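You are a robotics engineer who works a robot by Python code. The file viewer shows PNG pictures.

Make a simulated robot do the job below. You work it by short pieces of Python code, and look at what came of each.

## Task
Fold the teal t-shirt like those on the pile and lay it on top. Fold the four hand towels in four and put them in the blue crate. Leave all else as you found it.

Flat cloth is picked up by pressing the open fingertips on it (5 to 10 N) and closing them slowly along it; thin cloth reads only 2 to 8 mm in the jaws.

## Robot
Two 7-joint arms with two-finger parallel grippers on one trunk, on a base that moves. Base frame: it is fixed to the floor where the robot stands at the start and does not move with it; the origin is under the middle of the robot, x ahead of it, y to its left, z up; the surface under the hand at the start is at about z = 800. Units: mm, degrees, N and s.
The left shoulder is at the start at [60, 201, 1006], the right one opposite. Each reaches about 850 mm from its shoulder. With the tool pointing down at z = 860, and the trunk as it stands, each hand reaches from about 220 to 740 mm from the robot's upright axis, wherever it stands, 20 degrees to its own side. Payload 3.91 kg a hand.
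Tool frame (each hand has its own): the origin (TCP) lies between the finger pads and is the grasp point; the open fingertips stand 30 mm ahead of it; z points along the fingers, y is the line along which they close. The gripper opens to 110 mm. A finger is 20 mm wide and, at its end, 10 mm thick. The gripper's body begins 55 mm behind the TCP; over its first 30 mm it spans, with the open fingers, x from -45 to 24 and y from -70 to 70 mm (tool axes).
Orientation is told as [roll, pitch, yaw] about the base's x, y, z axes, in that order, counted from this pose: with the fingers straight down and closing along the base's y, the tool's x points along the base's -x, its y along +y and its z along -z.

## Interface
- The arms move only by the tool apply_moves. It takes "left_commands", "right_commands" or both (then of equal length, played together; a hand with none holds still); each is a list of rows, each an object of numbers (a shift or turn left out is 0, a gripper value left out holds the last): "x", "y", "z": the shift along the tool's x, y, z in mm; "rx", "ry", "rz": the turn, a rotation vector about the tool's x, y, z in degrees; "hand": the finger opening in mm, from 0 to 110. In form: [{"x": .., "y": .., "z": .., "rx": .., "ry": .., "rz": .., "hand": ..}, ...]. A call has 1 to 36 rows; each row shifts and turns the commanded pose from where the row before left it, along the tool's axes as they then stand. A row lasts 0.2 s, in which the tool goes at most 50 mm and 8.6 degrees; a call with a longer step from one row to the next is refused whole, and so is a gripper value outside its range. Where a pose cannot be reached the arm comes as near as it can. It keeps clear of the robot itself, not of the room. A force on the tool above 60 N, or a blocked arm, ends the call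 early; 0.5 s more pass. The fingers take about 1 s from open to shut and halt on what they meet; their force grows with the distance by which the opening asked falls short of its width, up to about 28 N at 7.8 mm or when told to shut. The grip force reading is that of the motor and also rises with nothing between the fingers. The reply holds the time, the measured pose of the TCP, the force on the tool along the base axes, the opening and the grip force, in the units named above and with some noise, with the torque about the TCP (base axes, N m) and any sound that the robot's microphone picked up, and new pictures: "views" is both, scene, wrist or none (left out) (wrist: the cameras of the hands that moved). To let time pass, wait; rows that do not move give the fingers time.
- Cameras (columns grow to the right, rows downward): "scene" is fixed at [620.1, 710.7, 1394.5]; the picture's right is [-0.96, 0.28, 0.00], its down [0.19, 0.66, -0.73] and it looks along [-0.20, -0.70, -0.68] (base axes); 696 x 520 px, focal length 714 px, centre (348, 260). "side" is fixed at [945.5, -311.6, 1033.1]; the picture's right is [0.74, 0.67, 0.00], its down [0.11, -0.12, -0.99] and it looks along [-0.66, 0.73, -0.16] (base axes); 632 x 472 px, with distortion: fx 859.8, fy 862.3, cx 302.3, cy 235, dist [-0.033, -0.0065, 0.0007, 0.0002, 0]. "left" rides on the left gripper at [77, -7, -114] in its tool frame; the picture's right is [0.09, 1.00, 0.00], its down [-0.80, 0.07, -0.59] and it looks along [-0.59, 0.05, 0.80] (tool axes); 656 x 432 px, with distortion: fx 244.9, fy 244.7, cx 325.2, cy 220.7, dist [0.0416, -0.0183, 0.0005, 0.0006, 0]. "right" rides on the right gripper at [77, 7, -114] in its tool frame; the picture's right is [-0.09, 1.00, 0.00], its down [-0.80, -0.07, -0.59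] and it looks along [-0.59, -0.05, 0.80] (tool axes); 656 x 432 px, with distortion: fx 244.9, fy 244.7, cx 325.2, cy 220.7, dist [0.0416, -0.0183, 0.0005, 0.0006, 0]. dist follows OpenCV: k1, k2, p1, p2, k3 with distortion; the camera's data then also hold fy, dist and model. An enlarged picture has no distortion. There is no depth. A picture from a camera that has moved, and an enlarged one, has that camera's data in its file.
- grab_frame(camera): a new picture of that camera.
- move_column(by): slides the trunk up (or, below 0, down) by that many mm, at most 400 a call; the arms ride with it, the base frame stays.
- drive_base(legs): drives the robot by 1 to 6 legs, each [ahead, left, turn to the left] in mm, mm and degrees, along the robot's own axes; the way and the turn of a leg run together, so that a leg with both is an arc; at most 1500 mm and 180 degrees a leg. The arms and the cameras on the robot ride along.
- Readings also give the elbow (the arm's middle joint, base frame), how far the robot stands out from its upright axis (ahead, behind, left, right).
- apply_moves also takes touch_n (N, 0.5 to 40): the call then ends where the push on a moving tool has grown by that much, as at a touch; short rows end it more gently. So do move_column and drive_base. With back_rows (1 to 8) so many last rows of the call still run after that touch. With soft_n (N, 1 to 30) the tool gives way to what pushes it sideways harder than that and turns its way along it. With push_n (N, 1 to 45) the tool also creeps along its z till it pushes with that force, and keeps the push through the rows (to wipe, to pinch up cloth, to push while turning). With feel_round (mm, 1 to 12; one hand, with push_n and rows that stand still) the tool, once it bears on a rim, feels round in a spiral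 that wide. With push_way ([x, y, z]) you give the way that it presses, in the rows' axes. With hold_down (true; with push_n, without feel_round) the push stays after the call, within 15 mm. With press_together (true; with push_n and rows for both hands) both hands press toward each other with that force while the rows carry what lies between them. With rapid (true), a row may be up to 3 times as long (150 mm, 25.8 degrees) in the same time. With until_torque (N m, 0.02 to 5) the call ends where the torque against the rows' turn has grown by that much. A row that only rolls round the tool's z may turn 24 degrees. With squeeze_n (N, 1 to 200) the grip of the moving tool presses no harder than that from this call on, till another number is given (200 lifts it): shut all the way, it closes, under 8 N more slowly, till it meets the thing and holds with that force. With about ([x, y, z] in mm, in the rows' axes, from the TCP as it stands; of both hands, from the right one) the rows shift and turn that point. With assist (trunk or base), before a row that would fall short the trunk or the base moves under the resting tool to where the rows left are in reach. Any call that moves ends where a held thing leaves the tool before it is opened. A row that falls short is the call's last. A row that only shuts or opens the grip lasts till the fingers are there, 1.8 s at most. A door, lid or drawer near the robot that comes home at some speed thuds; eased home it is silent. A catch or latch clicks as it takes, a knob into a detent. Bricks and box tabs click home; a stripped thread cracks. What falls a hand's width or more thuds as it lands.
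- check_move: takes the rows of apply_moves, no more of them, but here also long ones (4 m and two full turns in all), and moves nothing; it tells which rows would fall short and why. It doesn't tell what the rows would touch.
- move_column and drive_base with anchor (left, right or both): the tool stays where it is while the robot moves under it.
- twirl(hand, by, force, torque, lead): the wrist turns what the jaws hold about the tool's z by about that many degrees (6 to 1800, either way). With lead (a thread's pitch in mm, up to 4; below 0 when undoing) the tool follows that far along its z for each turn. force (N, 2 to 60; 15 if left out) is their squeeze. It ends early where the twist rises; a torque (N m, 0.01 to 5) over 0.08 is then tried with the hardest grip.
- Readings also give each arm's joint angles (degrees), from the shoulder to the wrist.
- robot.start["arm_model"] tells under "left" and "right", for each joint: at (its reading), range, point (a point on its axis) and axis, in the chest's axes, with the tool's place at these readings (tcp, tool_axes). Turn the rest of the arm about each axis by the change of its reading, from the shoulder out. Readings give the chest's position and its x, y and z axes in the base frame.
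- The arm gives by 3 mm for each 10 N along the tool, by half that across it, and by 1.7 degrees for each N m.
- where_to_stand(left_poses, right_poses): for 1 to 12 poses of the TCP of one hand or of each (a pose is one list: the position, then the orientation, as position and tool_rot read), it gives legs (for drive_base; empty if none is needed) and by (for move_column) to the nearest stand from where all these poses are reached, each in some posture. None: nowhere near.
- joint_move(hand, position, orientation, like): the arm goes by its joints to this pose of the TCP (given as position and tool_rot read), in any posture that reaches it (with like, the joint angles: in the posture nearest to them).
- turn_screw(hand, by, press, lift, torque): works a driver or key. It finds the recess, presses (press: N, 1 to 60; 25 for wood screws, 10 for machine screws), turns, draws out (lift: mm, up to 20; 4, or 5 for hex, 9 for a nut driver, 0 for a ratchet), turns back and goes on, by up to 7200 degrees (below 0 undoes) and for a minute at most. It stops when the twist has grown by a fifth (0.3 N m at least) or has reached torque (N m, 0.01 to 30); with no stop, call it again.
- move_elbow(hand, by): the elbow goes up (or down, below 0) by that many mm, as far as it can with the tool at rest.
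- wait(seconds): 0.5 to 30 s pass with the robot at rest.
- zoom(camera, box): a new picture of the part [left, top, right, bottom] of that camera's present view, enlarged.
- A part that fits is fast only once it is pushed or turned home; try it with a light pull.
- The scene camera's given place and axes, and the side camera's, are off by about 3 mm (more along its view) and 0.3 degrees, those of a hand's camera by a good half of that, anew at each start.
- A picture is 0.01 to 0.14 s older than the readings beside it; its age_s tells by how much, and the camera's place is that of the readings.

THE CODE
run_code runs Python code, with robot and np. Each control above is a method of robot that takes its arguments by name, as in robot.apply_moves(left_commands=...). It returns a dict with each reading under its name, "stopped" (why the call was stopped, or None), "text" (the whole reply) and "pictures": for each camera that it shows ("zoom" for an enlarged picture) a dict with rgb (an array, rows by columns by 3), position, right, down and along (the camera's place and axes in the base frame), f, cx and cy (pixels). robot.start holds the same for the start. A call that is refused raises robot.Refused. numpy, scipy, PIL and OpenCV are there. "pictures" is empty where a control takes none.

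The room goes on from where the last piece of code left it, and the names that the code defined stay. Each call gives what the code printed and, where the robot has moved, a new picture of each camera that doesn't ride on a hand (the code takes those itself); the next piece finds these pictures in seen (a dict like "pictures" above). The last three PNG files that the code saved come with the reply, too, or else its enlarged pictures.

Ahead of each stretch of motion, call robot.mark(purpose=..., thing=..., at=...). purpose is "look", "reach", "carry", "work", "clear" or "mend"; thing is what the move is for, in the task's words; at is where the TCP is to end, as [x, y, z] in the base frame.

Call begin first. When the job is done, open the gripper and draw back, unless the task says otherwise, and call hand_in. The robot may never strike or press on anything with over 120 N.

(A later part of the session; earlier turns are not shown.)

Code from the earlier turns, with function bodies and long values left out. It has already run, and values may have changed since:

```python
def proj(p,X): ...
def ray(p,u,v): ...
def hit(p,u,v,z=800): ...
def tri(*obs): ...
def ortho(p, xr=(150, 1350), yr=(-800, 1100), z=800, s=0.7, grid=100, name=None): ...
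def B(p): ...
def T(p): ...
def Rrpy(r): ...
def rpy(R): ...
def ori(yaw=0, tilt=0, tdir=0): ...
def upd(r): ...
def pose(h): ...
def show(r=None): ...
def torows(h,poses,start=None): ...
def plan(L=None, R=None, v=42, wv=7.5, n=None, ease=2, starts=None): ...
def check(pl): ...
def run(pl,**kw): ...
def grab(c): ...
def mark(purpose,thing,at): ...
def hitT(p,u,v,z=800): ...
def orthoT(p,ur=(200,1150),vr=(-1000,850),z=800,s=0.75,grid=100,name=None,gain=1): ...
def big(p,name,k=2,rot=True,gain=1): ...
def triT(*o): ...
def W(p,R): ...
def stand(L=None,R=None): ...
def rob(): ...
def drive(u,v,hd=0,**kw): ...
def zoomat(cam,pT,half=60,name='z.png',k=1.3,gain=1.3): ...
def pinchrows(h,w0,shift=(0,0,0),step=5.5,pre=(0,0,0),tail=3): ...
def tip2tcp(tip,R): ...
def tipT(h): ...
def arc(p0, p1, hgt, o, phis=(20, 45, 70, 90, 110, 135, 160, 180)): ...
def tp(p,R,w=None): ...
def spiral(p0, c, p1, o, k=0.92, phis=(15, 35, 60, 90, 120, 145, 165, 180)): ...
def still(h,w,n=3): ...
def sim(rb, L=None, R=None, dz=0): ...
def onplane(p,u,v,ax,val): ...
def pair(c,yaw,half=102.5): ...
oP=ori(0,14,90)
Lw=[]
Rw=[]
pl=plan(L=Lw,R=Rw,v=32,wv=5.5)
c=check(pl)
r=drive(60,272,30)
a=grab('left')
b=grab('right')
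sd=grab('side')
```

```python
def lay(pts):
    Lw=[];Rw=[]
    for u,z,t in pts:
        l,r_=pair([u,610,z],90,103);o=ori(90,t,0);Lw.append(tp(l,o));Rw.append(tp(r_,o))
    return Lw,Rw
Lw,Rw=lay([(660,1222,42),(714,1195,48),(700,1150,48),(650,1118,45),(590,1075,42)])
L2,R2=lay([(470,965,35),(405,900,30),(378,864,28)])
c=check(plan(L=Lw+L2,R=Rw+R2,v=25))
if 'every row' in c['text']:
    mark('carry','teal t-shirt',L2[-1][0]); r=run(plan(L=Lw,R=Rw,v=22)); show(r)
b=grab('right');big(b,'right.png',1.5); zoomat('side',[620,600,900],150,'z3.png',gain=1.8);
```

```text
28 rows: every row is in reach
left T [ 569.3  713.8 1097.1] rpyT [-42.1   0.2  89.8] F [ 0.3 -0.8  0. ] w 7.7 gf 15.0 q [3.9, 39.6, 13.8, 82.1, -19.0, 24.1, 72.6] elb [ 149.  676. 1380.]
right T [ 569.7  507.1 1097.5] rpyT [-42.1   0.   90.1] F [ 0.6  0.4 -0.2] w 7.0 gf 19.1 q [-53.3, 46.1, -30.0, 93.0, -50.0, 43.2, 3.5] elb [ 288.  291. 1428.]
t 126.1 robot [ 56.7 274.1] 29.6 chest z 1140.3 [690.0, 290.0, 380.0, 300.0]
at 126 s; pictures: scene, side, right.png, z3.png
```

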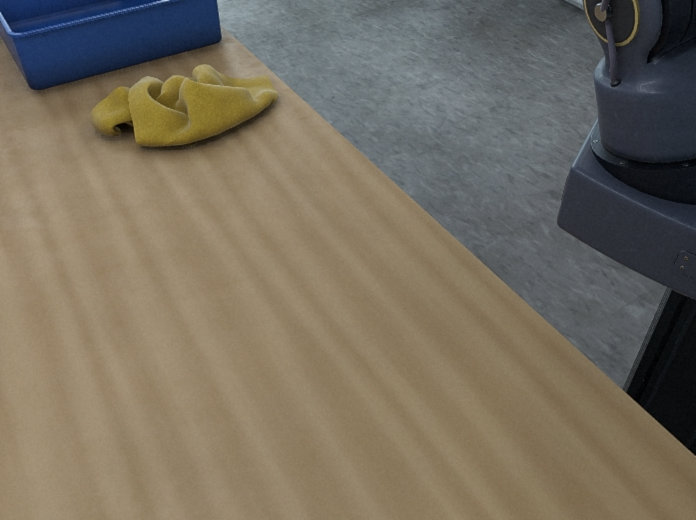

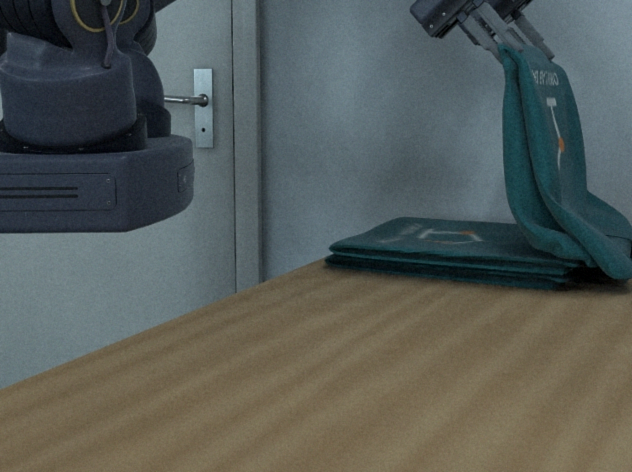

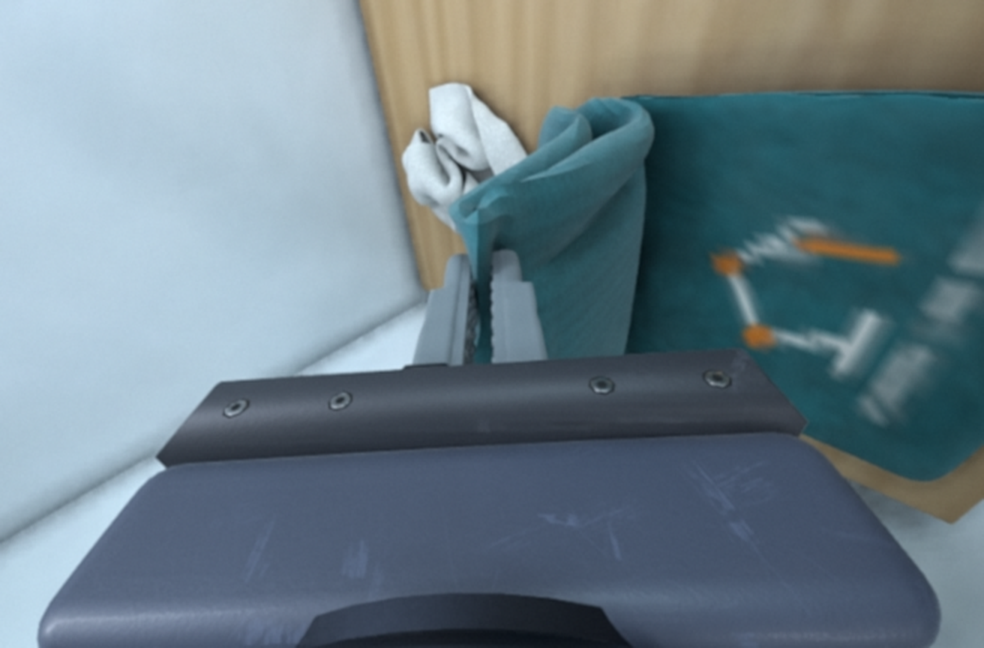

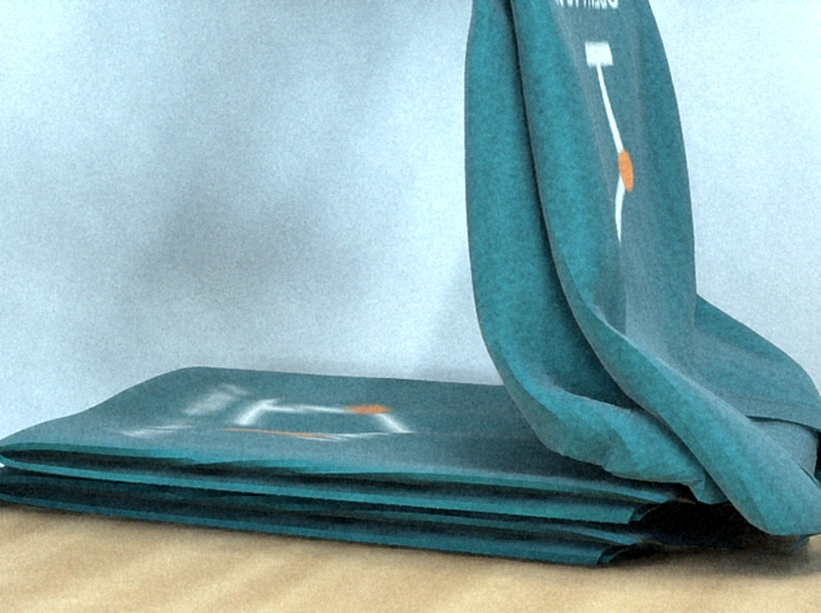

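```python
L2,R2=lay([(490,1000,37),(415,925,32),(380,868,28)])
r=run(plan(L=L2,R=R2,v=22)); show(r)
b=grab('right');big(b,'right.png',1.5);a=grab('left');big(a,'left.png',1.5); zoomat('side',[540,600,860],170,'z3.png',gain=1.8);
```

```text
left T [365.6 713.2 895. ] rpyT [-28.1  -0.3  89.9] F [ 0.5 -0.7  0.5] w 7.7 gf 15.3 q [15.9, 41.7, 1.0, 115.0, -22.9, -1.8, 63.5] elb [ 129.  712. 1356.]
right T [366.  507.4 894.4] rpyT [-27.8   0.   89.9] F [1.1 0.4 0.3] w 7.0 gf 18.6 q [-66.5, 67.7, -22.4, 107.4, -44.4, 26.9, 33.8] elb [ 208.  388. 1359.]
t 130.1 robot [ 56.7 274.1] 29.6 chest z 1140.3 [520.0, 290.0, 420.0, 300.0]
at 130 s; pictures: scene, side, right.png, left.png, z3.png
```

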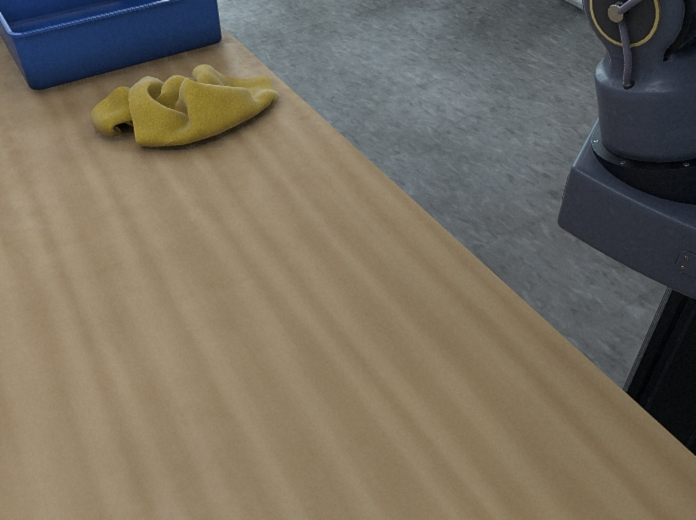

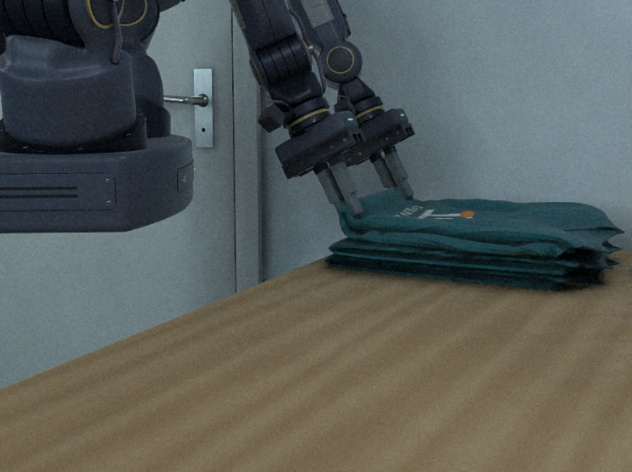

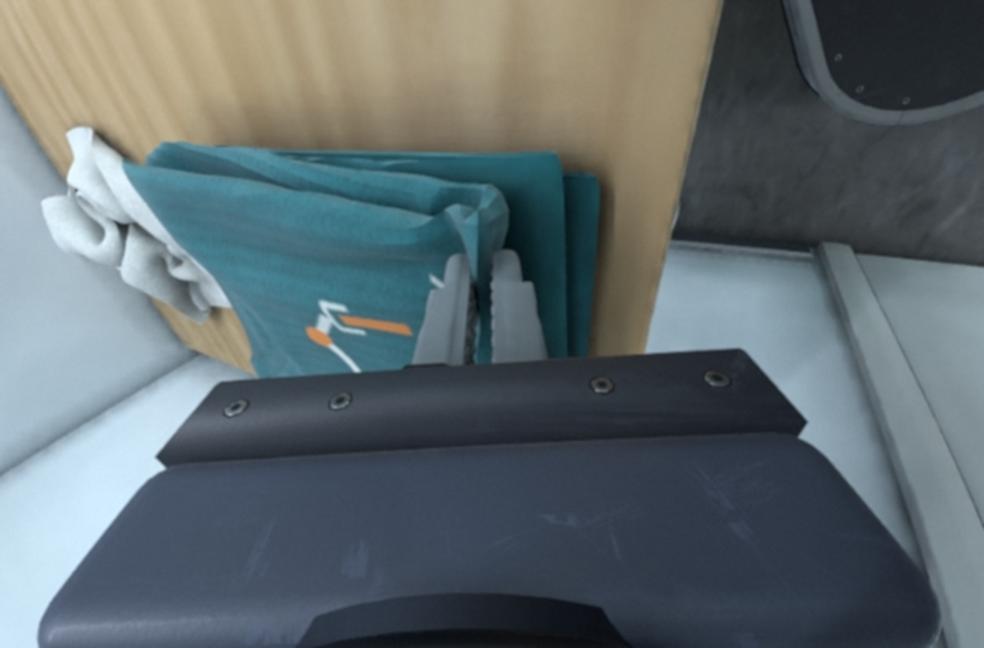

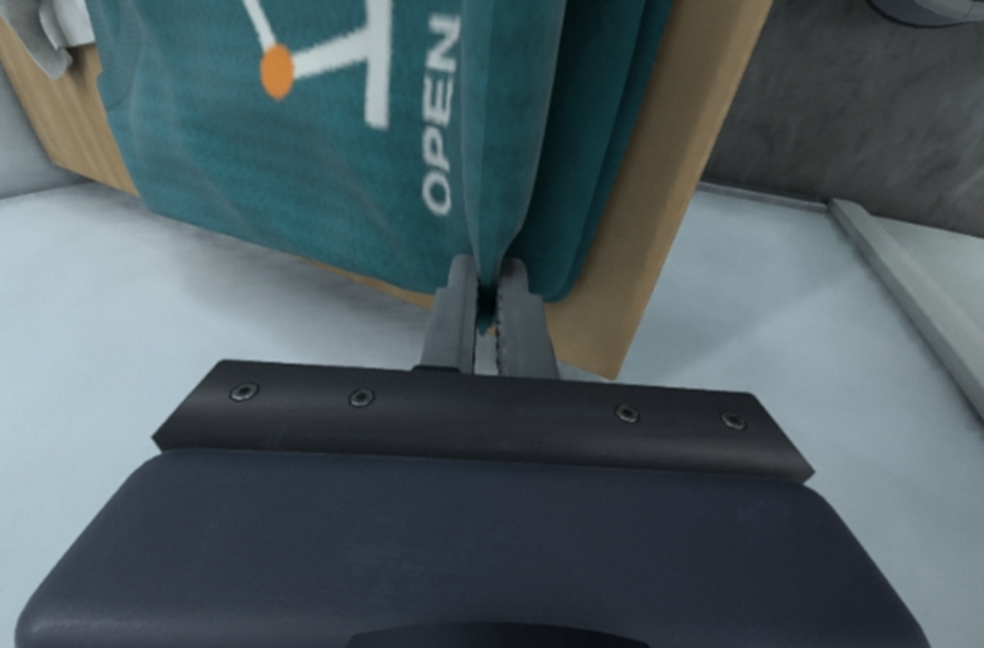

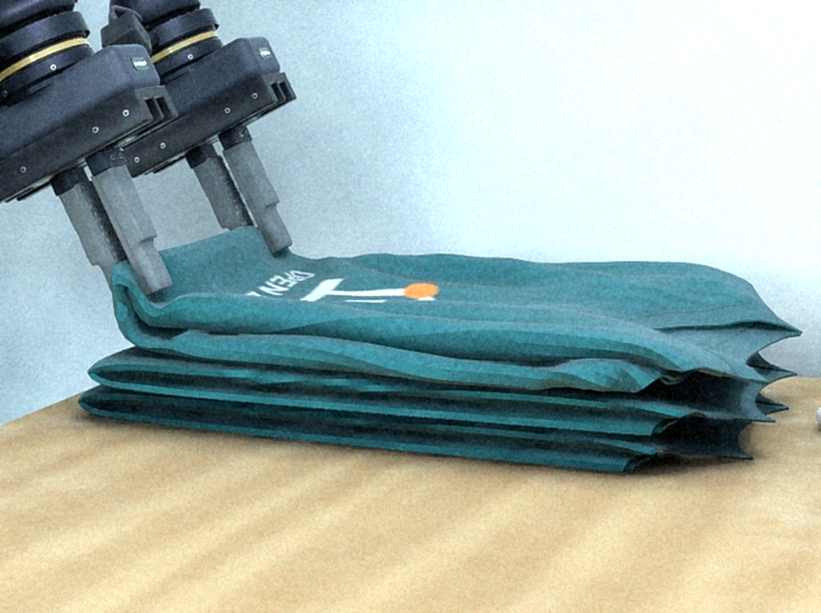

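```python
L2,R2=lay([(371,862,32)])
r=run(plan(L=L2,R=R2,n=2))
mark('clear','teal t-shirt',[420,700,1050])
L2,R2=lay([(362,860,32)]);L2=[L2[0][:2]+(30,)];R2=[R2[0][:2]+(30,)]
pl=plan(L=L2,R=R2,n=3); r=run({h:x+[dict(x=0.)] for h,x in pl.items()})
L2,R2=lay([(335,895,28),(335,950,20)])
pl=plan(L=L2+[tp([400,690,1060],ori(70,10,0))],R=R2+[tp([420,440,1060],ori(60,10,0))],v=32); c=check(pl)
if 'every row' in c['text']: r=run(pl); show(r)
b=grab('right');big(b,'right.png',1.5);a=grab('left');big(a,'left.png',1.5); zoomat('side',[540,600,860],170,'z3.png',gain=1.8);
```

```text
11 rows: every row is in reach
left T [ 394.1  689.9 1089.4] rpyT [-9.8 -3.6 70.5] F [-0.  -0.1  0.2] w 29.7 gf 0.1 q [4.8, 24.4, 14.0, 97.5, -26.9, 54.3, 61.6] elb [  75.  650. 1425.]
right T [ 414.5  440.6 1089.1] rpyT [-8.9 -4.8 60.2] F [ 0.2 -0.1  0.1] w 30.1 gf 0.0 q [-49.8, 28.2, -15.5, 107.9, -22.7, 54.6, 18.6] elb [ 295.  191. 1462.]
t 135.6 robot [ 56.7 274.1] 29.6 chest z 1139.6 [540.0, 290.0, 390.0, 300.0]
at 136 s; pictures: scene, side, right.png, left.png, z3.png
```

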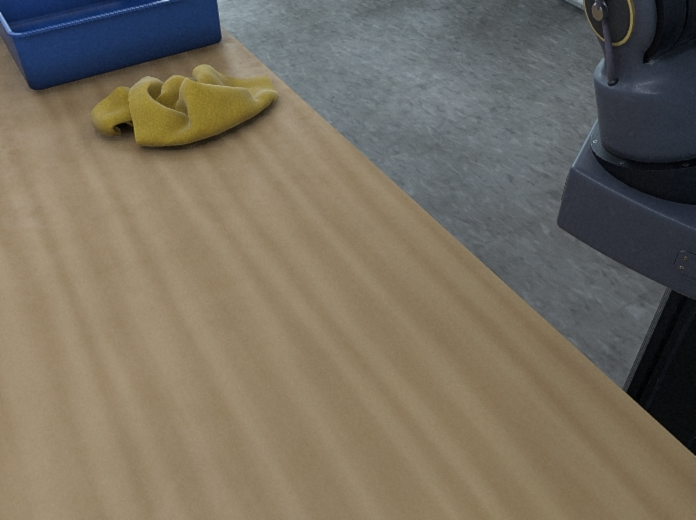

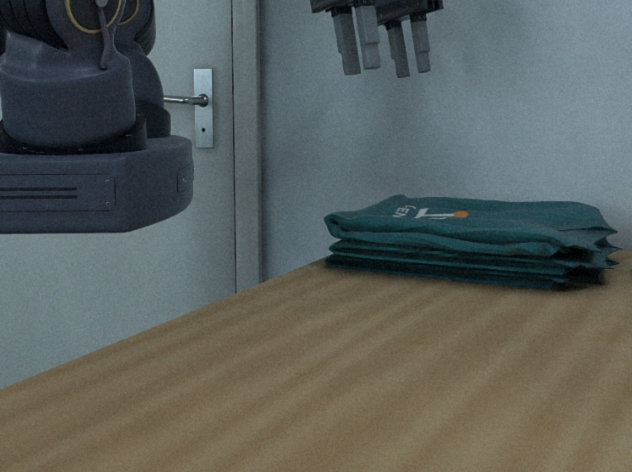

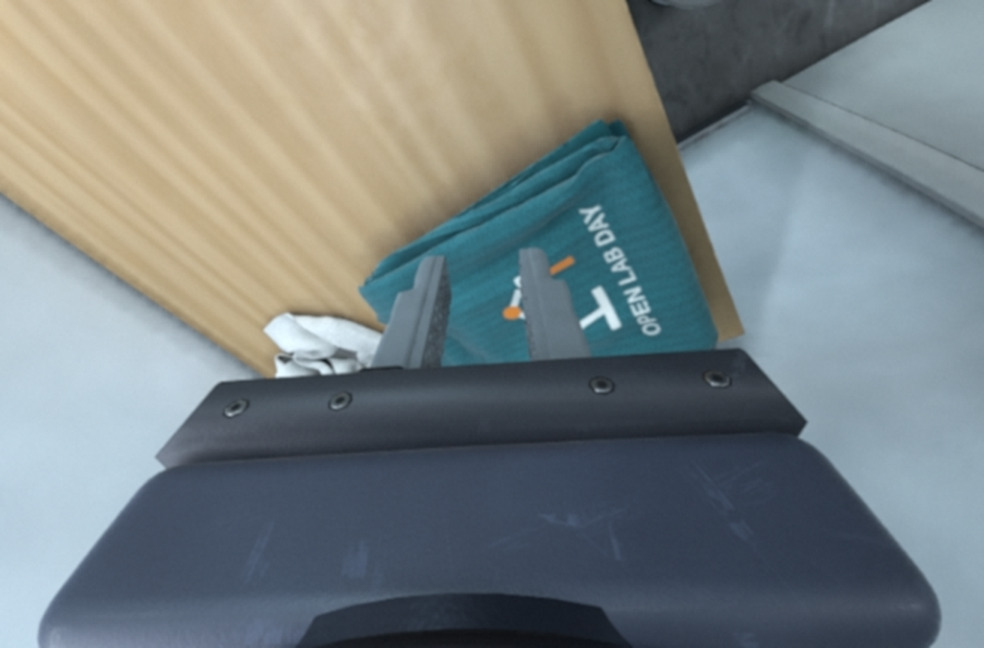

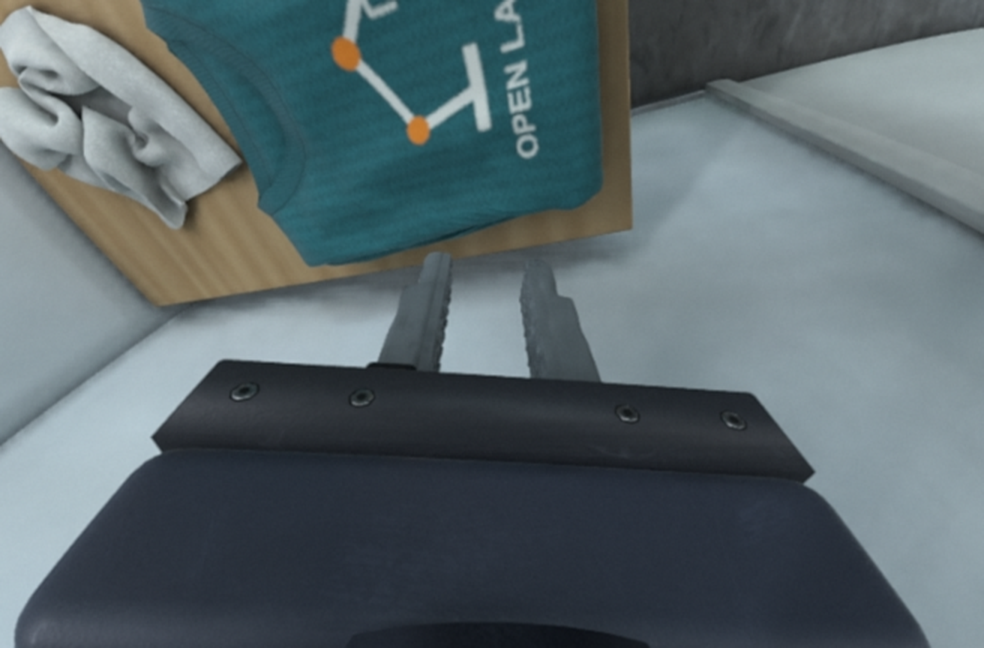

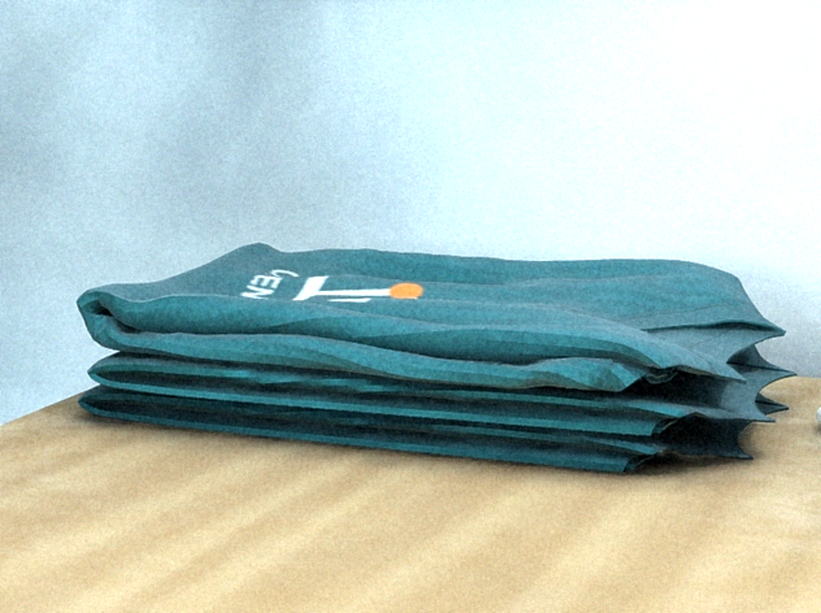

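```python
orthoT(a,ur=(280,780),vr=(400,850),s=1.5,grid=50,name='oL.png',z=862,gain=1.3)
zl=zoomat('left',[870,590,820],95,'z1.png',k=1.8,gain=1.3)
orthoT(zl,ur=(700,1060),vr=(420,760),s=2.5,grid=50,name='oW.png',z=812,gain=1.3);
```

```text
at 136 s; pictures: oL.png, z1.png, oW.png
```

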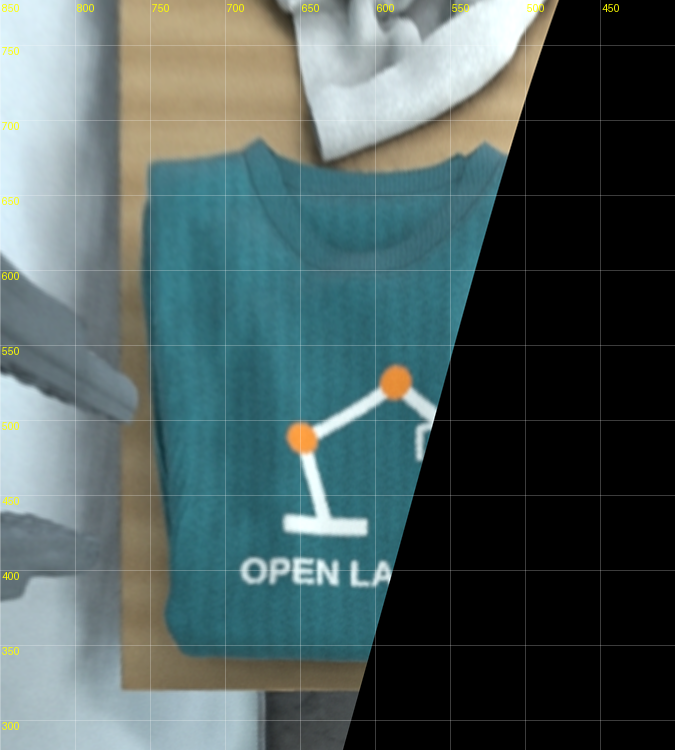

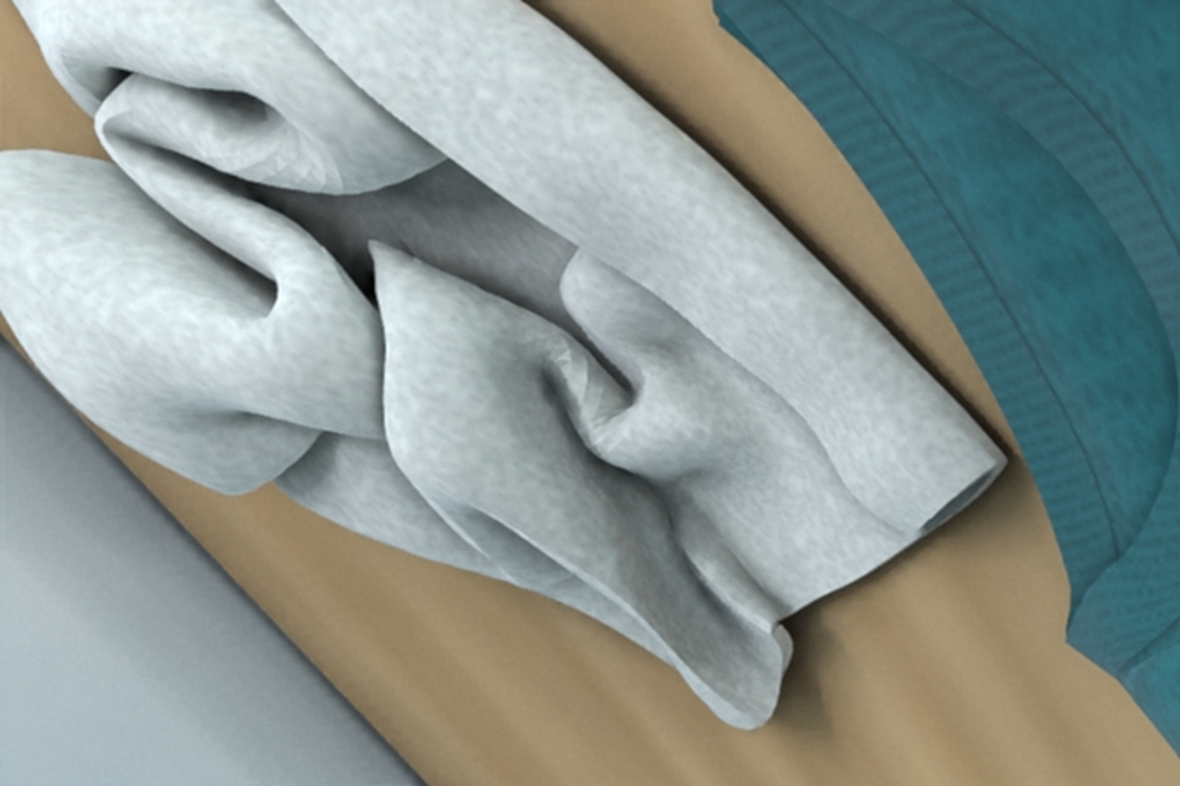

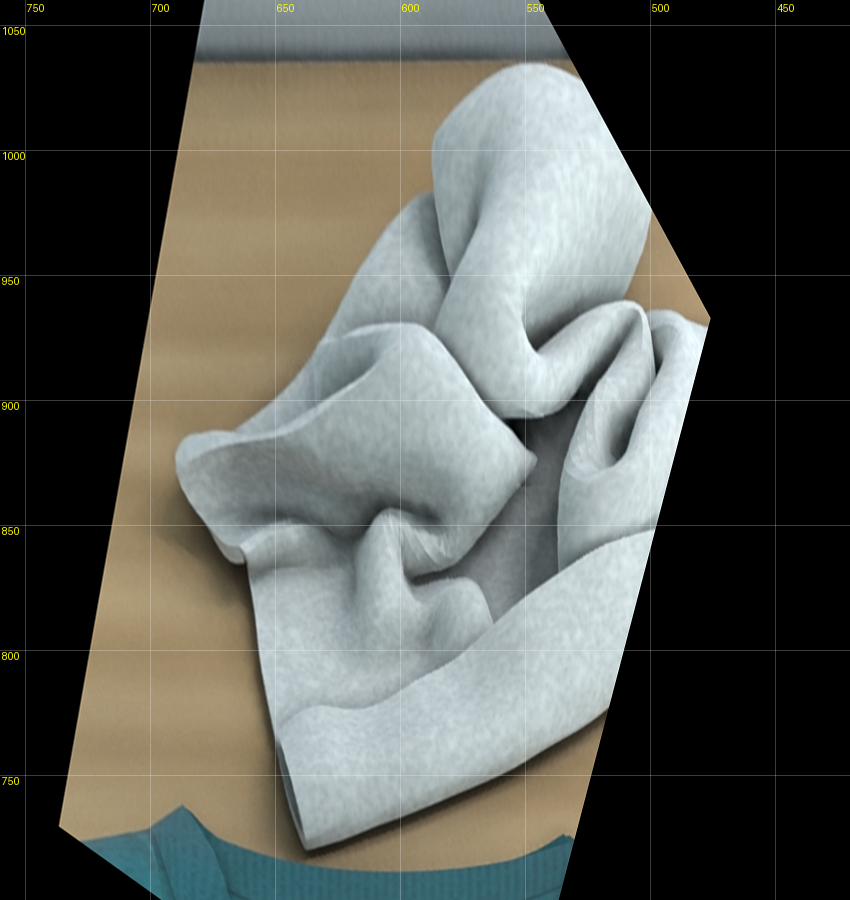

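```python
mark('reach','white hand towel',[730,600,1030])
r=drive(280,195,25); show(r)
pl=plan(L=[([730,610,1040],ori(0,5))],R=[([800,380,1020],ori(35,10,35))]); c=check(pl)
if 'every row' in c['text']: r=run(pl); show(r)
zl=zoomat('left',[850,570,820],150,'z1.png',k=1.8,gain=1.3);zr=zoomat('right',[870,540,820],170,'z2.png',k=1.8,gain=1.2)
orthoT(zl,ur=(700,1060),vr=(420,760),s=2.5,grid=50,name='oW.png',z=812,gain=1.3);
```

```text
left T [ 649.9  580.7 1089.2] rpyT [-9.6 -3.6 65.8] F [-0.2 -0.   0.1] w 29.7 gf 0.2 q [4.5, 24.5, 13.9, 97.4, -27.1, 54.6, 61.9] elb [ 329.  567. 1425.]
right T [ 649.8  330.8 1088.6] rpyT [-8.8 -4.8 55.5] F [0.1 0.1 0.1] w 30.1 gf 0.1 q [-49.7, 28.2, -15.5, 108.0, -22.7, 54.6, 18.6] elb [ 510.   92. 1461.]
t 137.7 robot [282.7 195.2] 25.1 chest z 1139.6 [540.0, 290.0, 390.0, 300.0]
11 rows: every row is in reach
left T [ 729.1  610.4 1040.4] rpyT [-0.1 -4.9  0.3] F [-0.1 -0.2  0. ] w 29.7 gf 0.1 q [8.3, 44.6, 22.2, 75.9, -37.9, 64.8, -0.3] elb [ 416.  606. 1354.]
right T [ 799.5  380.1 1020.6] rpyT [ -0.4 -10.   35.1] F [ 0.2 -0.1  0. ] w 30.1 gf 0.0 q [-30.5, 47.1, -15.9, 85.2, -12.8, 46.1, 16.7] elb [ 599.  163. 1399.]
t 140.4 robot [282.5 195.4] 25.1 chest z 1139.6 [620.0, 290.0, 390.0, 300.0]
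at 140 s; pictures: scene, side, z1.png, z2.png, oW.png
```

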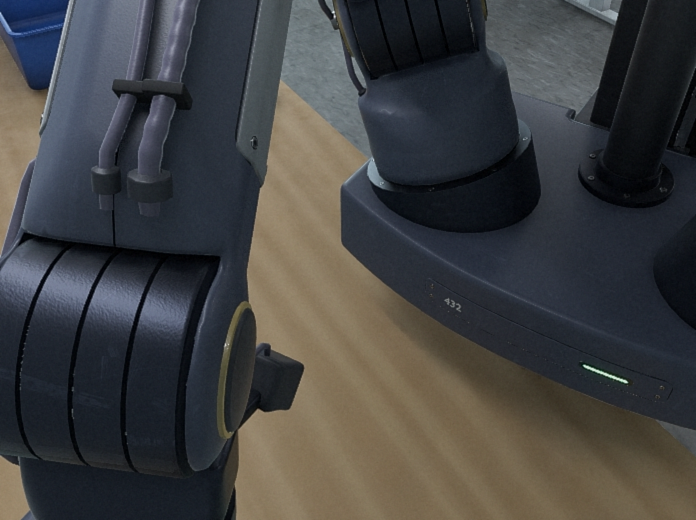

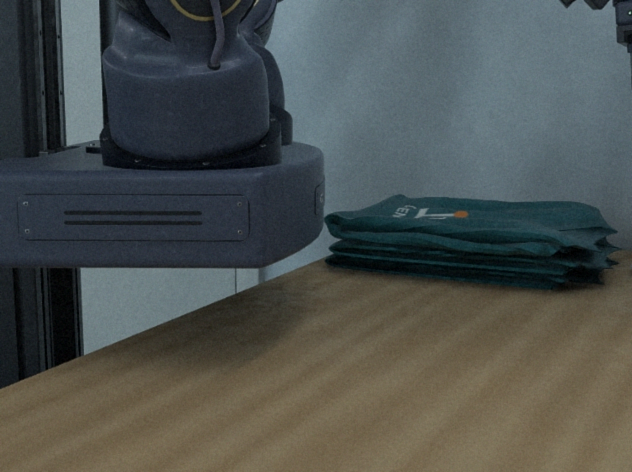

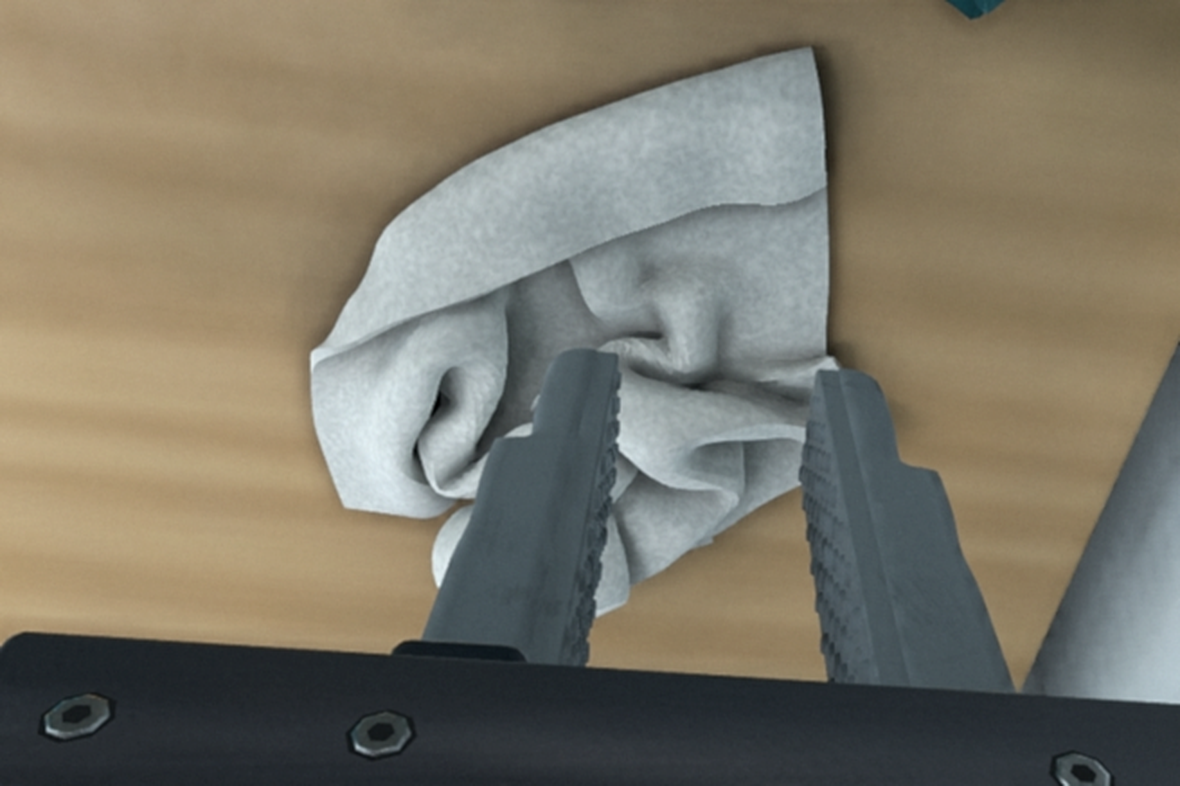

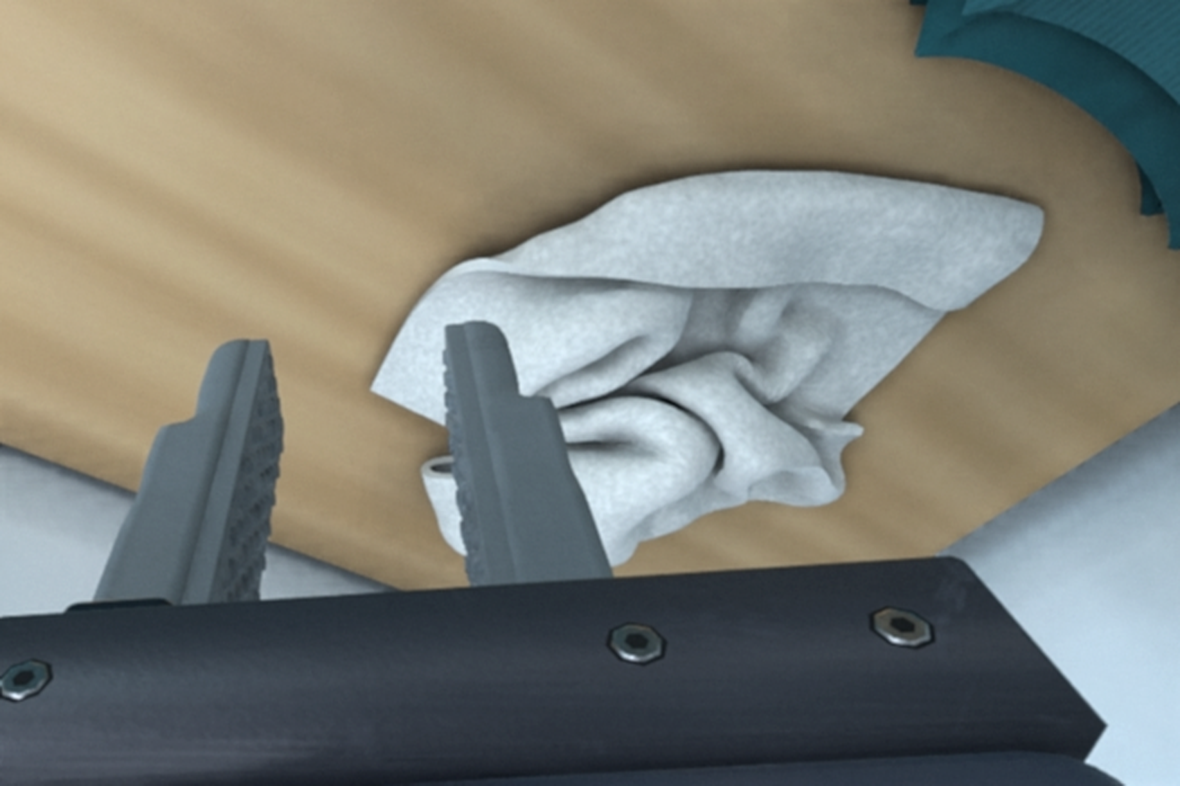

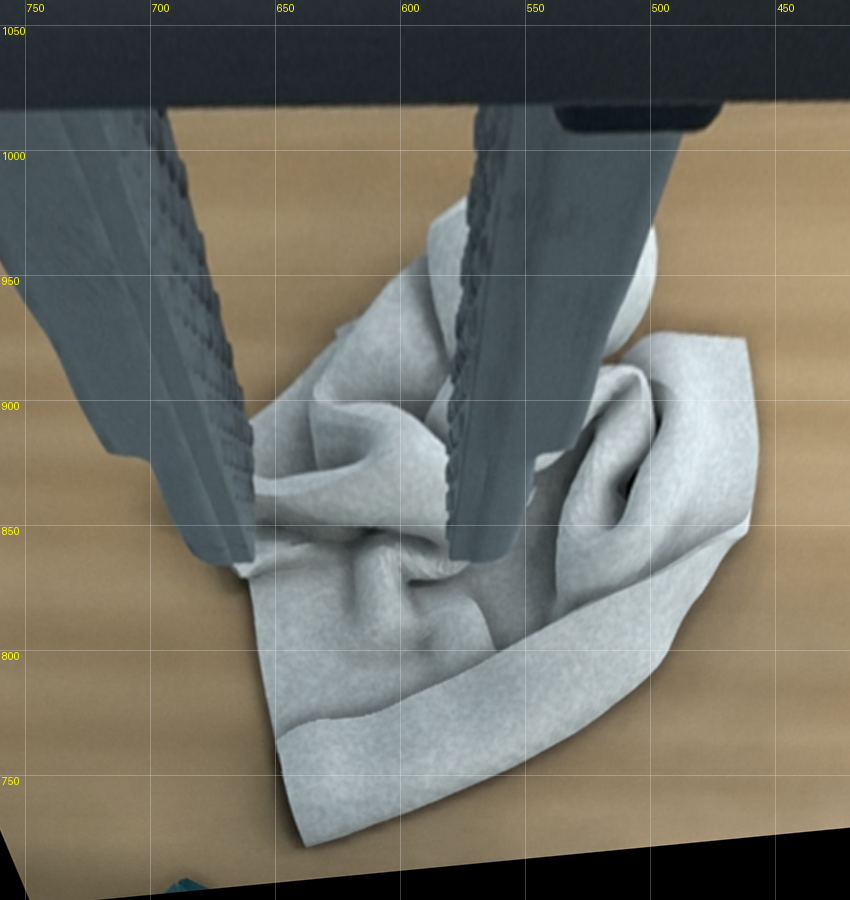

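```python
k=1.8
def t2(p,a,q,b,k=1.8): return triT((p,a[0]/k,a[1]/k),(q,b[0]/k,b[1]/k))
print('A',t2(zl,(827,188),zr,(948,311)));print('B',t2(zl,(343,508),zr,(371,389)));print('bend',t2(zl,(312,353),zr,(468,262)));print('fold end',t2(zl,(811,47),zr,(1042,208)))
print('edge mid',t2(zl,(572,260),zr,(742,288)))
z1=zoomat('right',[900,475,825],60,'z1.png',k=1.4,gain=1.2);z2=zoomat('right',[765,630,815],55,'z2.png',k=1.4,gain=1.2);z3=zoomat('left',[890,480,825],50,'z3.png',k=1.4,gain=1.2)
```

```text
A (array([770.2, 652.2, 801.7]), array([1.5, 1.5]))
B (array([930.3, 458.6, 804.6]), array([0.9, 0.9]))
bend (array([852.7, 459.1, 805.5]), array([0.8, 0.8]))
fold end (array([723.8, 638.8, 804.5]), array([0.4, 0.4]))
edge mid (array([804.3, 562.5, 806.9]), array([2.1, 2.1]))
at 140 s; pictures: z1.png, z2.png, z3.png
```

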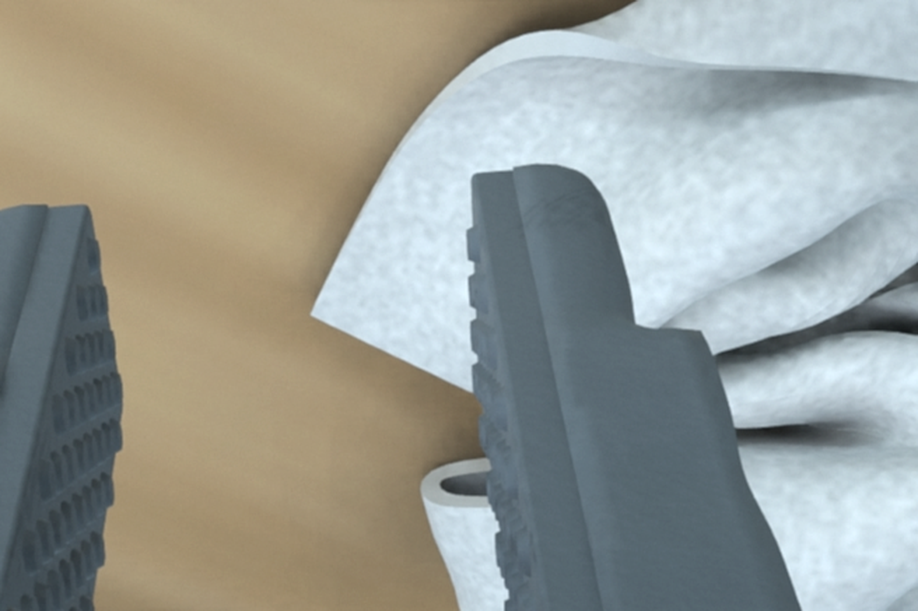

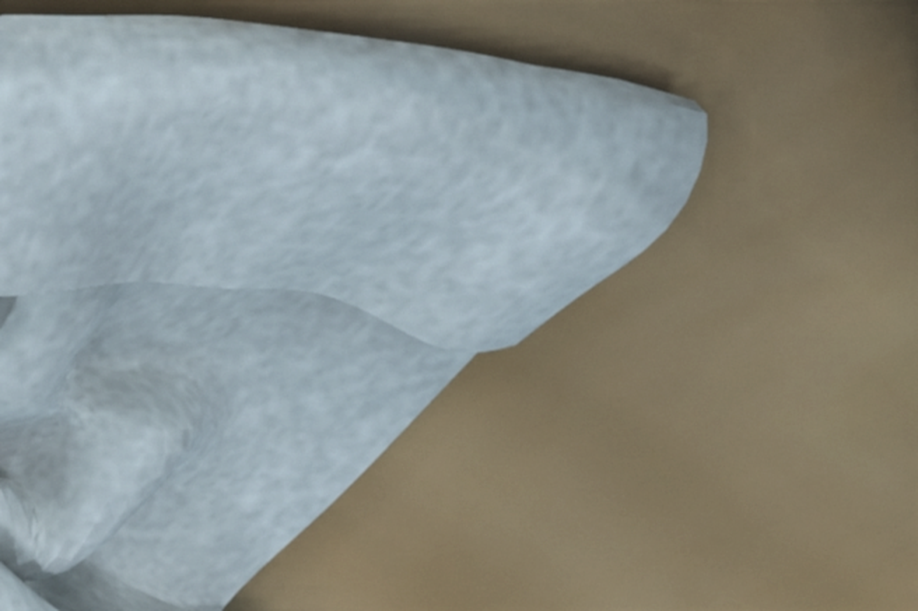

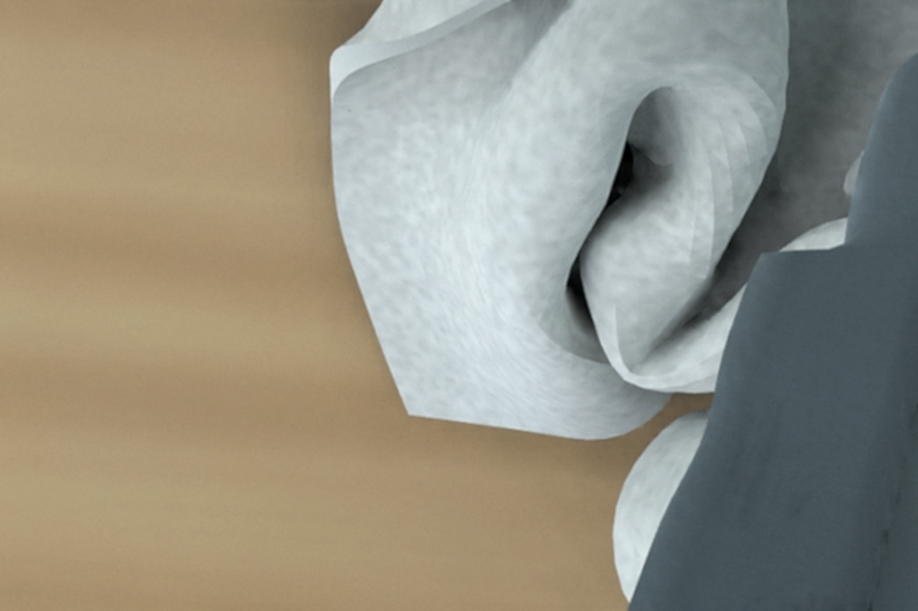

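```python
oL=ori(8);oR=ori(90,22,90)
pl=plan(L=[tp([757,626,900],oL,36),tp([757,626,828],oL,36)],R=[tp([905,455,900],oR,36),tp([908,473,822],oR,36)]); c=check(pl)
if 'every row' in c['text']:
    mark('reach','white hand towel',[757,626,836]); r=run(pl); show(r)
zoomat('left',tipT('left'),150,'z1.png',gain=1.2);zoomat('right',tipT('right'),150,'z2.png',gain=1.1);
```

```text
12 rows: every row is in reach
left T [758.2 625.8 858. ] rpyT [ 0.2 -0.2  7.9] F [-0.1 -0.1  0.1] w 35.7 gf 0.0 q [9.5, 68.7, 16.0, 63.0, -43.7, 56.2, 6.5] elb [ 495.  616. 1237.]
right T [907.7 461.8 850.2] rpyT [  0.2 -22.2  89.8] F [-0.1 -0.6 -0.4] w 36.0 gf 0.1 q [-2.7, 81.5, 10.8, 44.3, -15.3, 46.0, -53.2] elb [ 725.  177. 1192.]
t 144.0 robot [282.5 195.4] 25.1 chest z 1139.4 [730.0, 290.0, 370.0, 290.0]
at 144 s; pictures: scene, side, z1.png, z2.png
```

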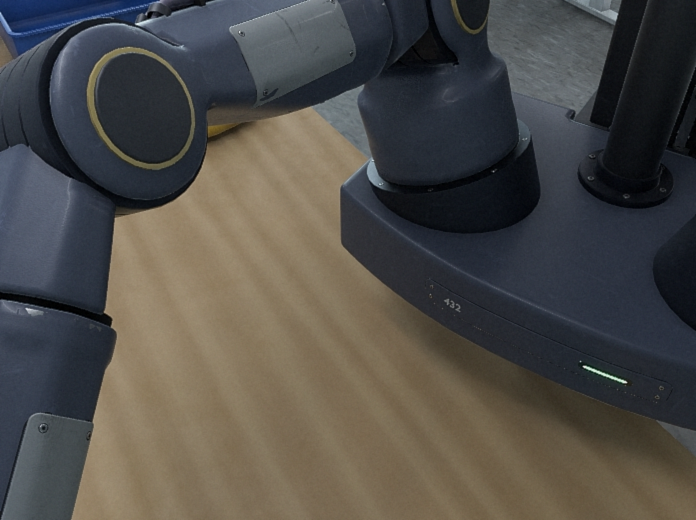

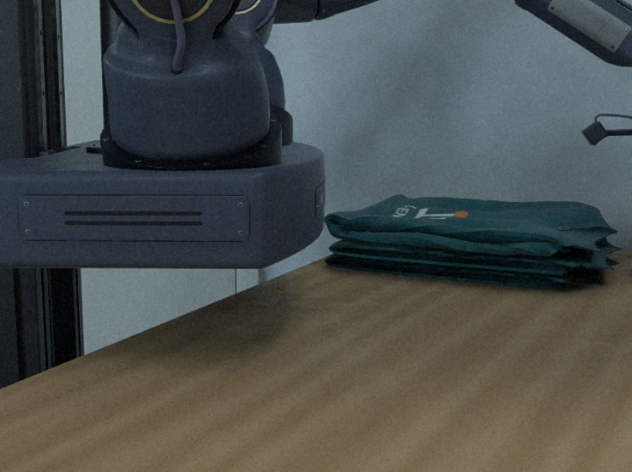

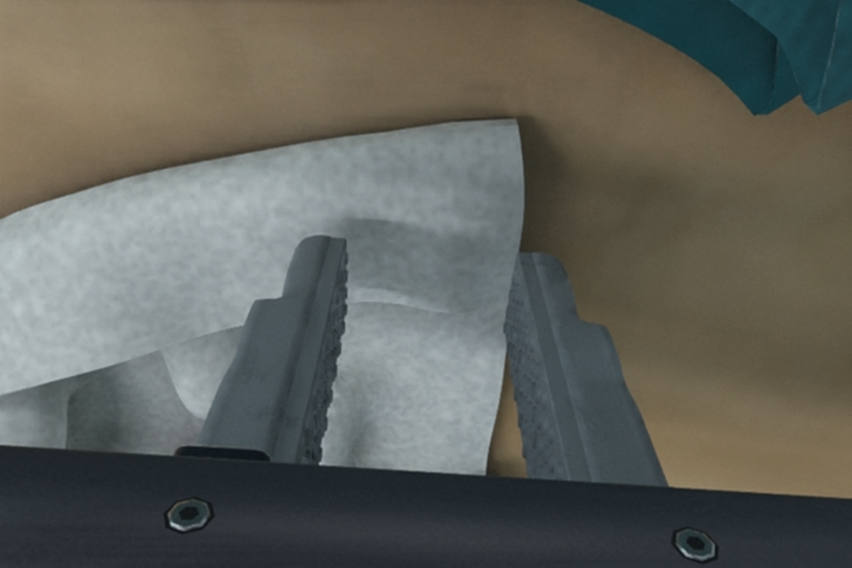

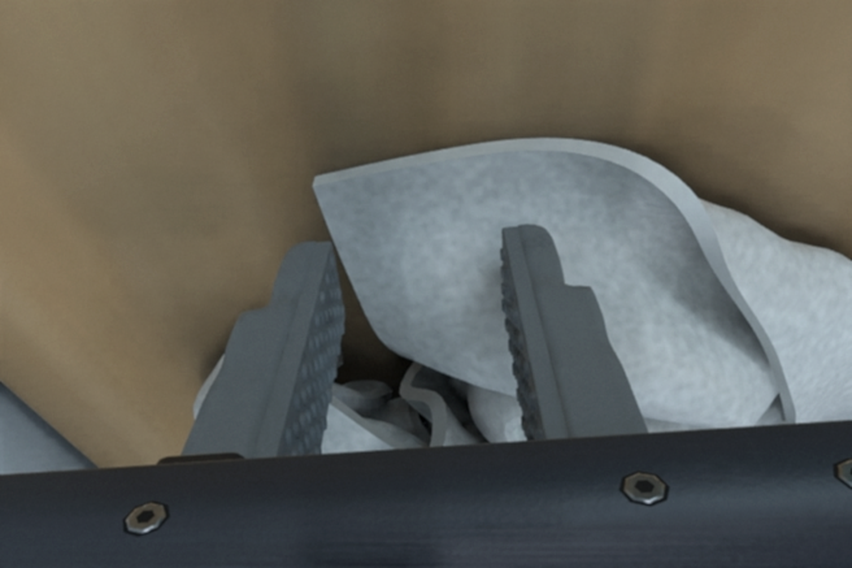

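```python
r=run(plan(L=[tp([755,620,812],oL)],R=[tp([902,469,811],oR)],n=2))
r=run({'left':pinchrows('left',36,step=4.5),'right':pinchrows('right',36,step=4.5)},push_n=6); show(r); print(tipT('left'),tipT('right'))
zoomat('left',tipT('left'),130,'z1.png',gain=1.2);zoomat('right',tipT('right'),130,'z2.png',gain=1.1);
```

```text
left T [756.2 620.  838.1] rpyT [-0.1 -0.2  8. ] F [-0.6 -1.3  6.3] w 8.4 gf 15.8 q [9.5, 70.7, 15.2, 62.9, -43.9, 54.1, 7.1] elb [ 500.  615. 1226.]
right T [901.9 461.7 834.9] rpyT [  0.1 -22.5  90. ] F [-0.8  0.1  6.1] w 5.6 gf 6.9 q [-2.3, 82.8, 10.8, 45.1, -15.4, 43.9, -53.7] elb [ 726.  178. 1184.]
t 152.8 robot [282.5 195.4] 25.1 chest z 1139.4 [730.0, 290.0, 360.0, 290.0]
[756.31954892 620.00944094 808.10022846] [901.8302156  473.15633507 807.18365624]
at 153 s; pictures: scene, side, z1.png, z2.png
```

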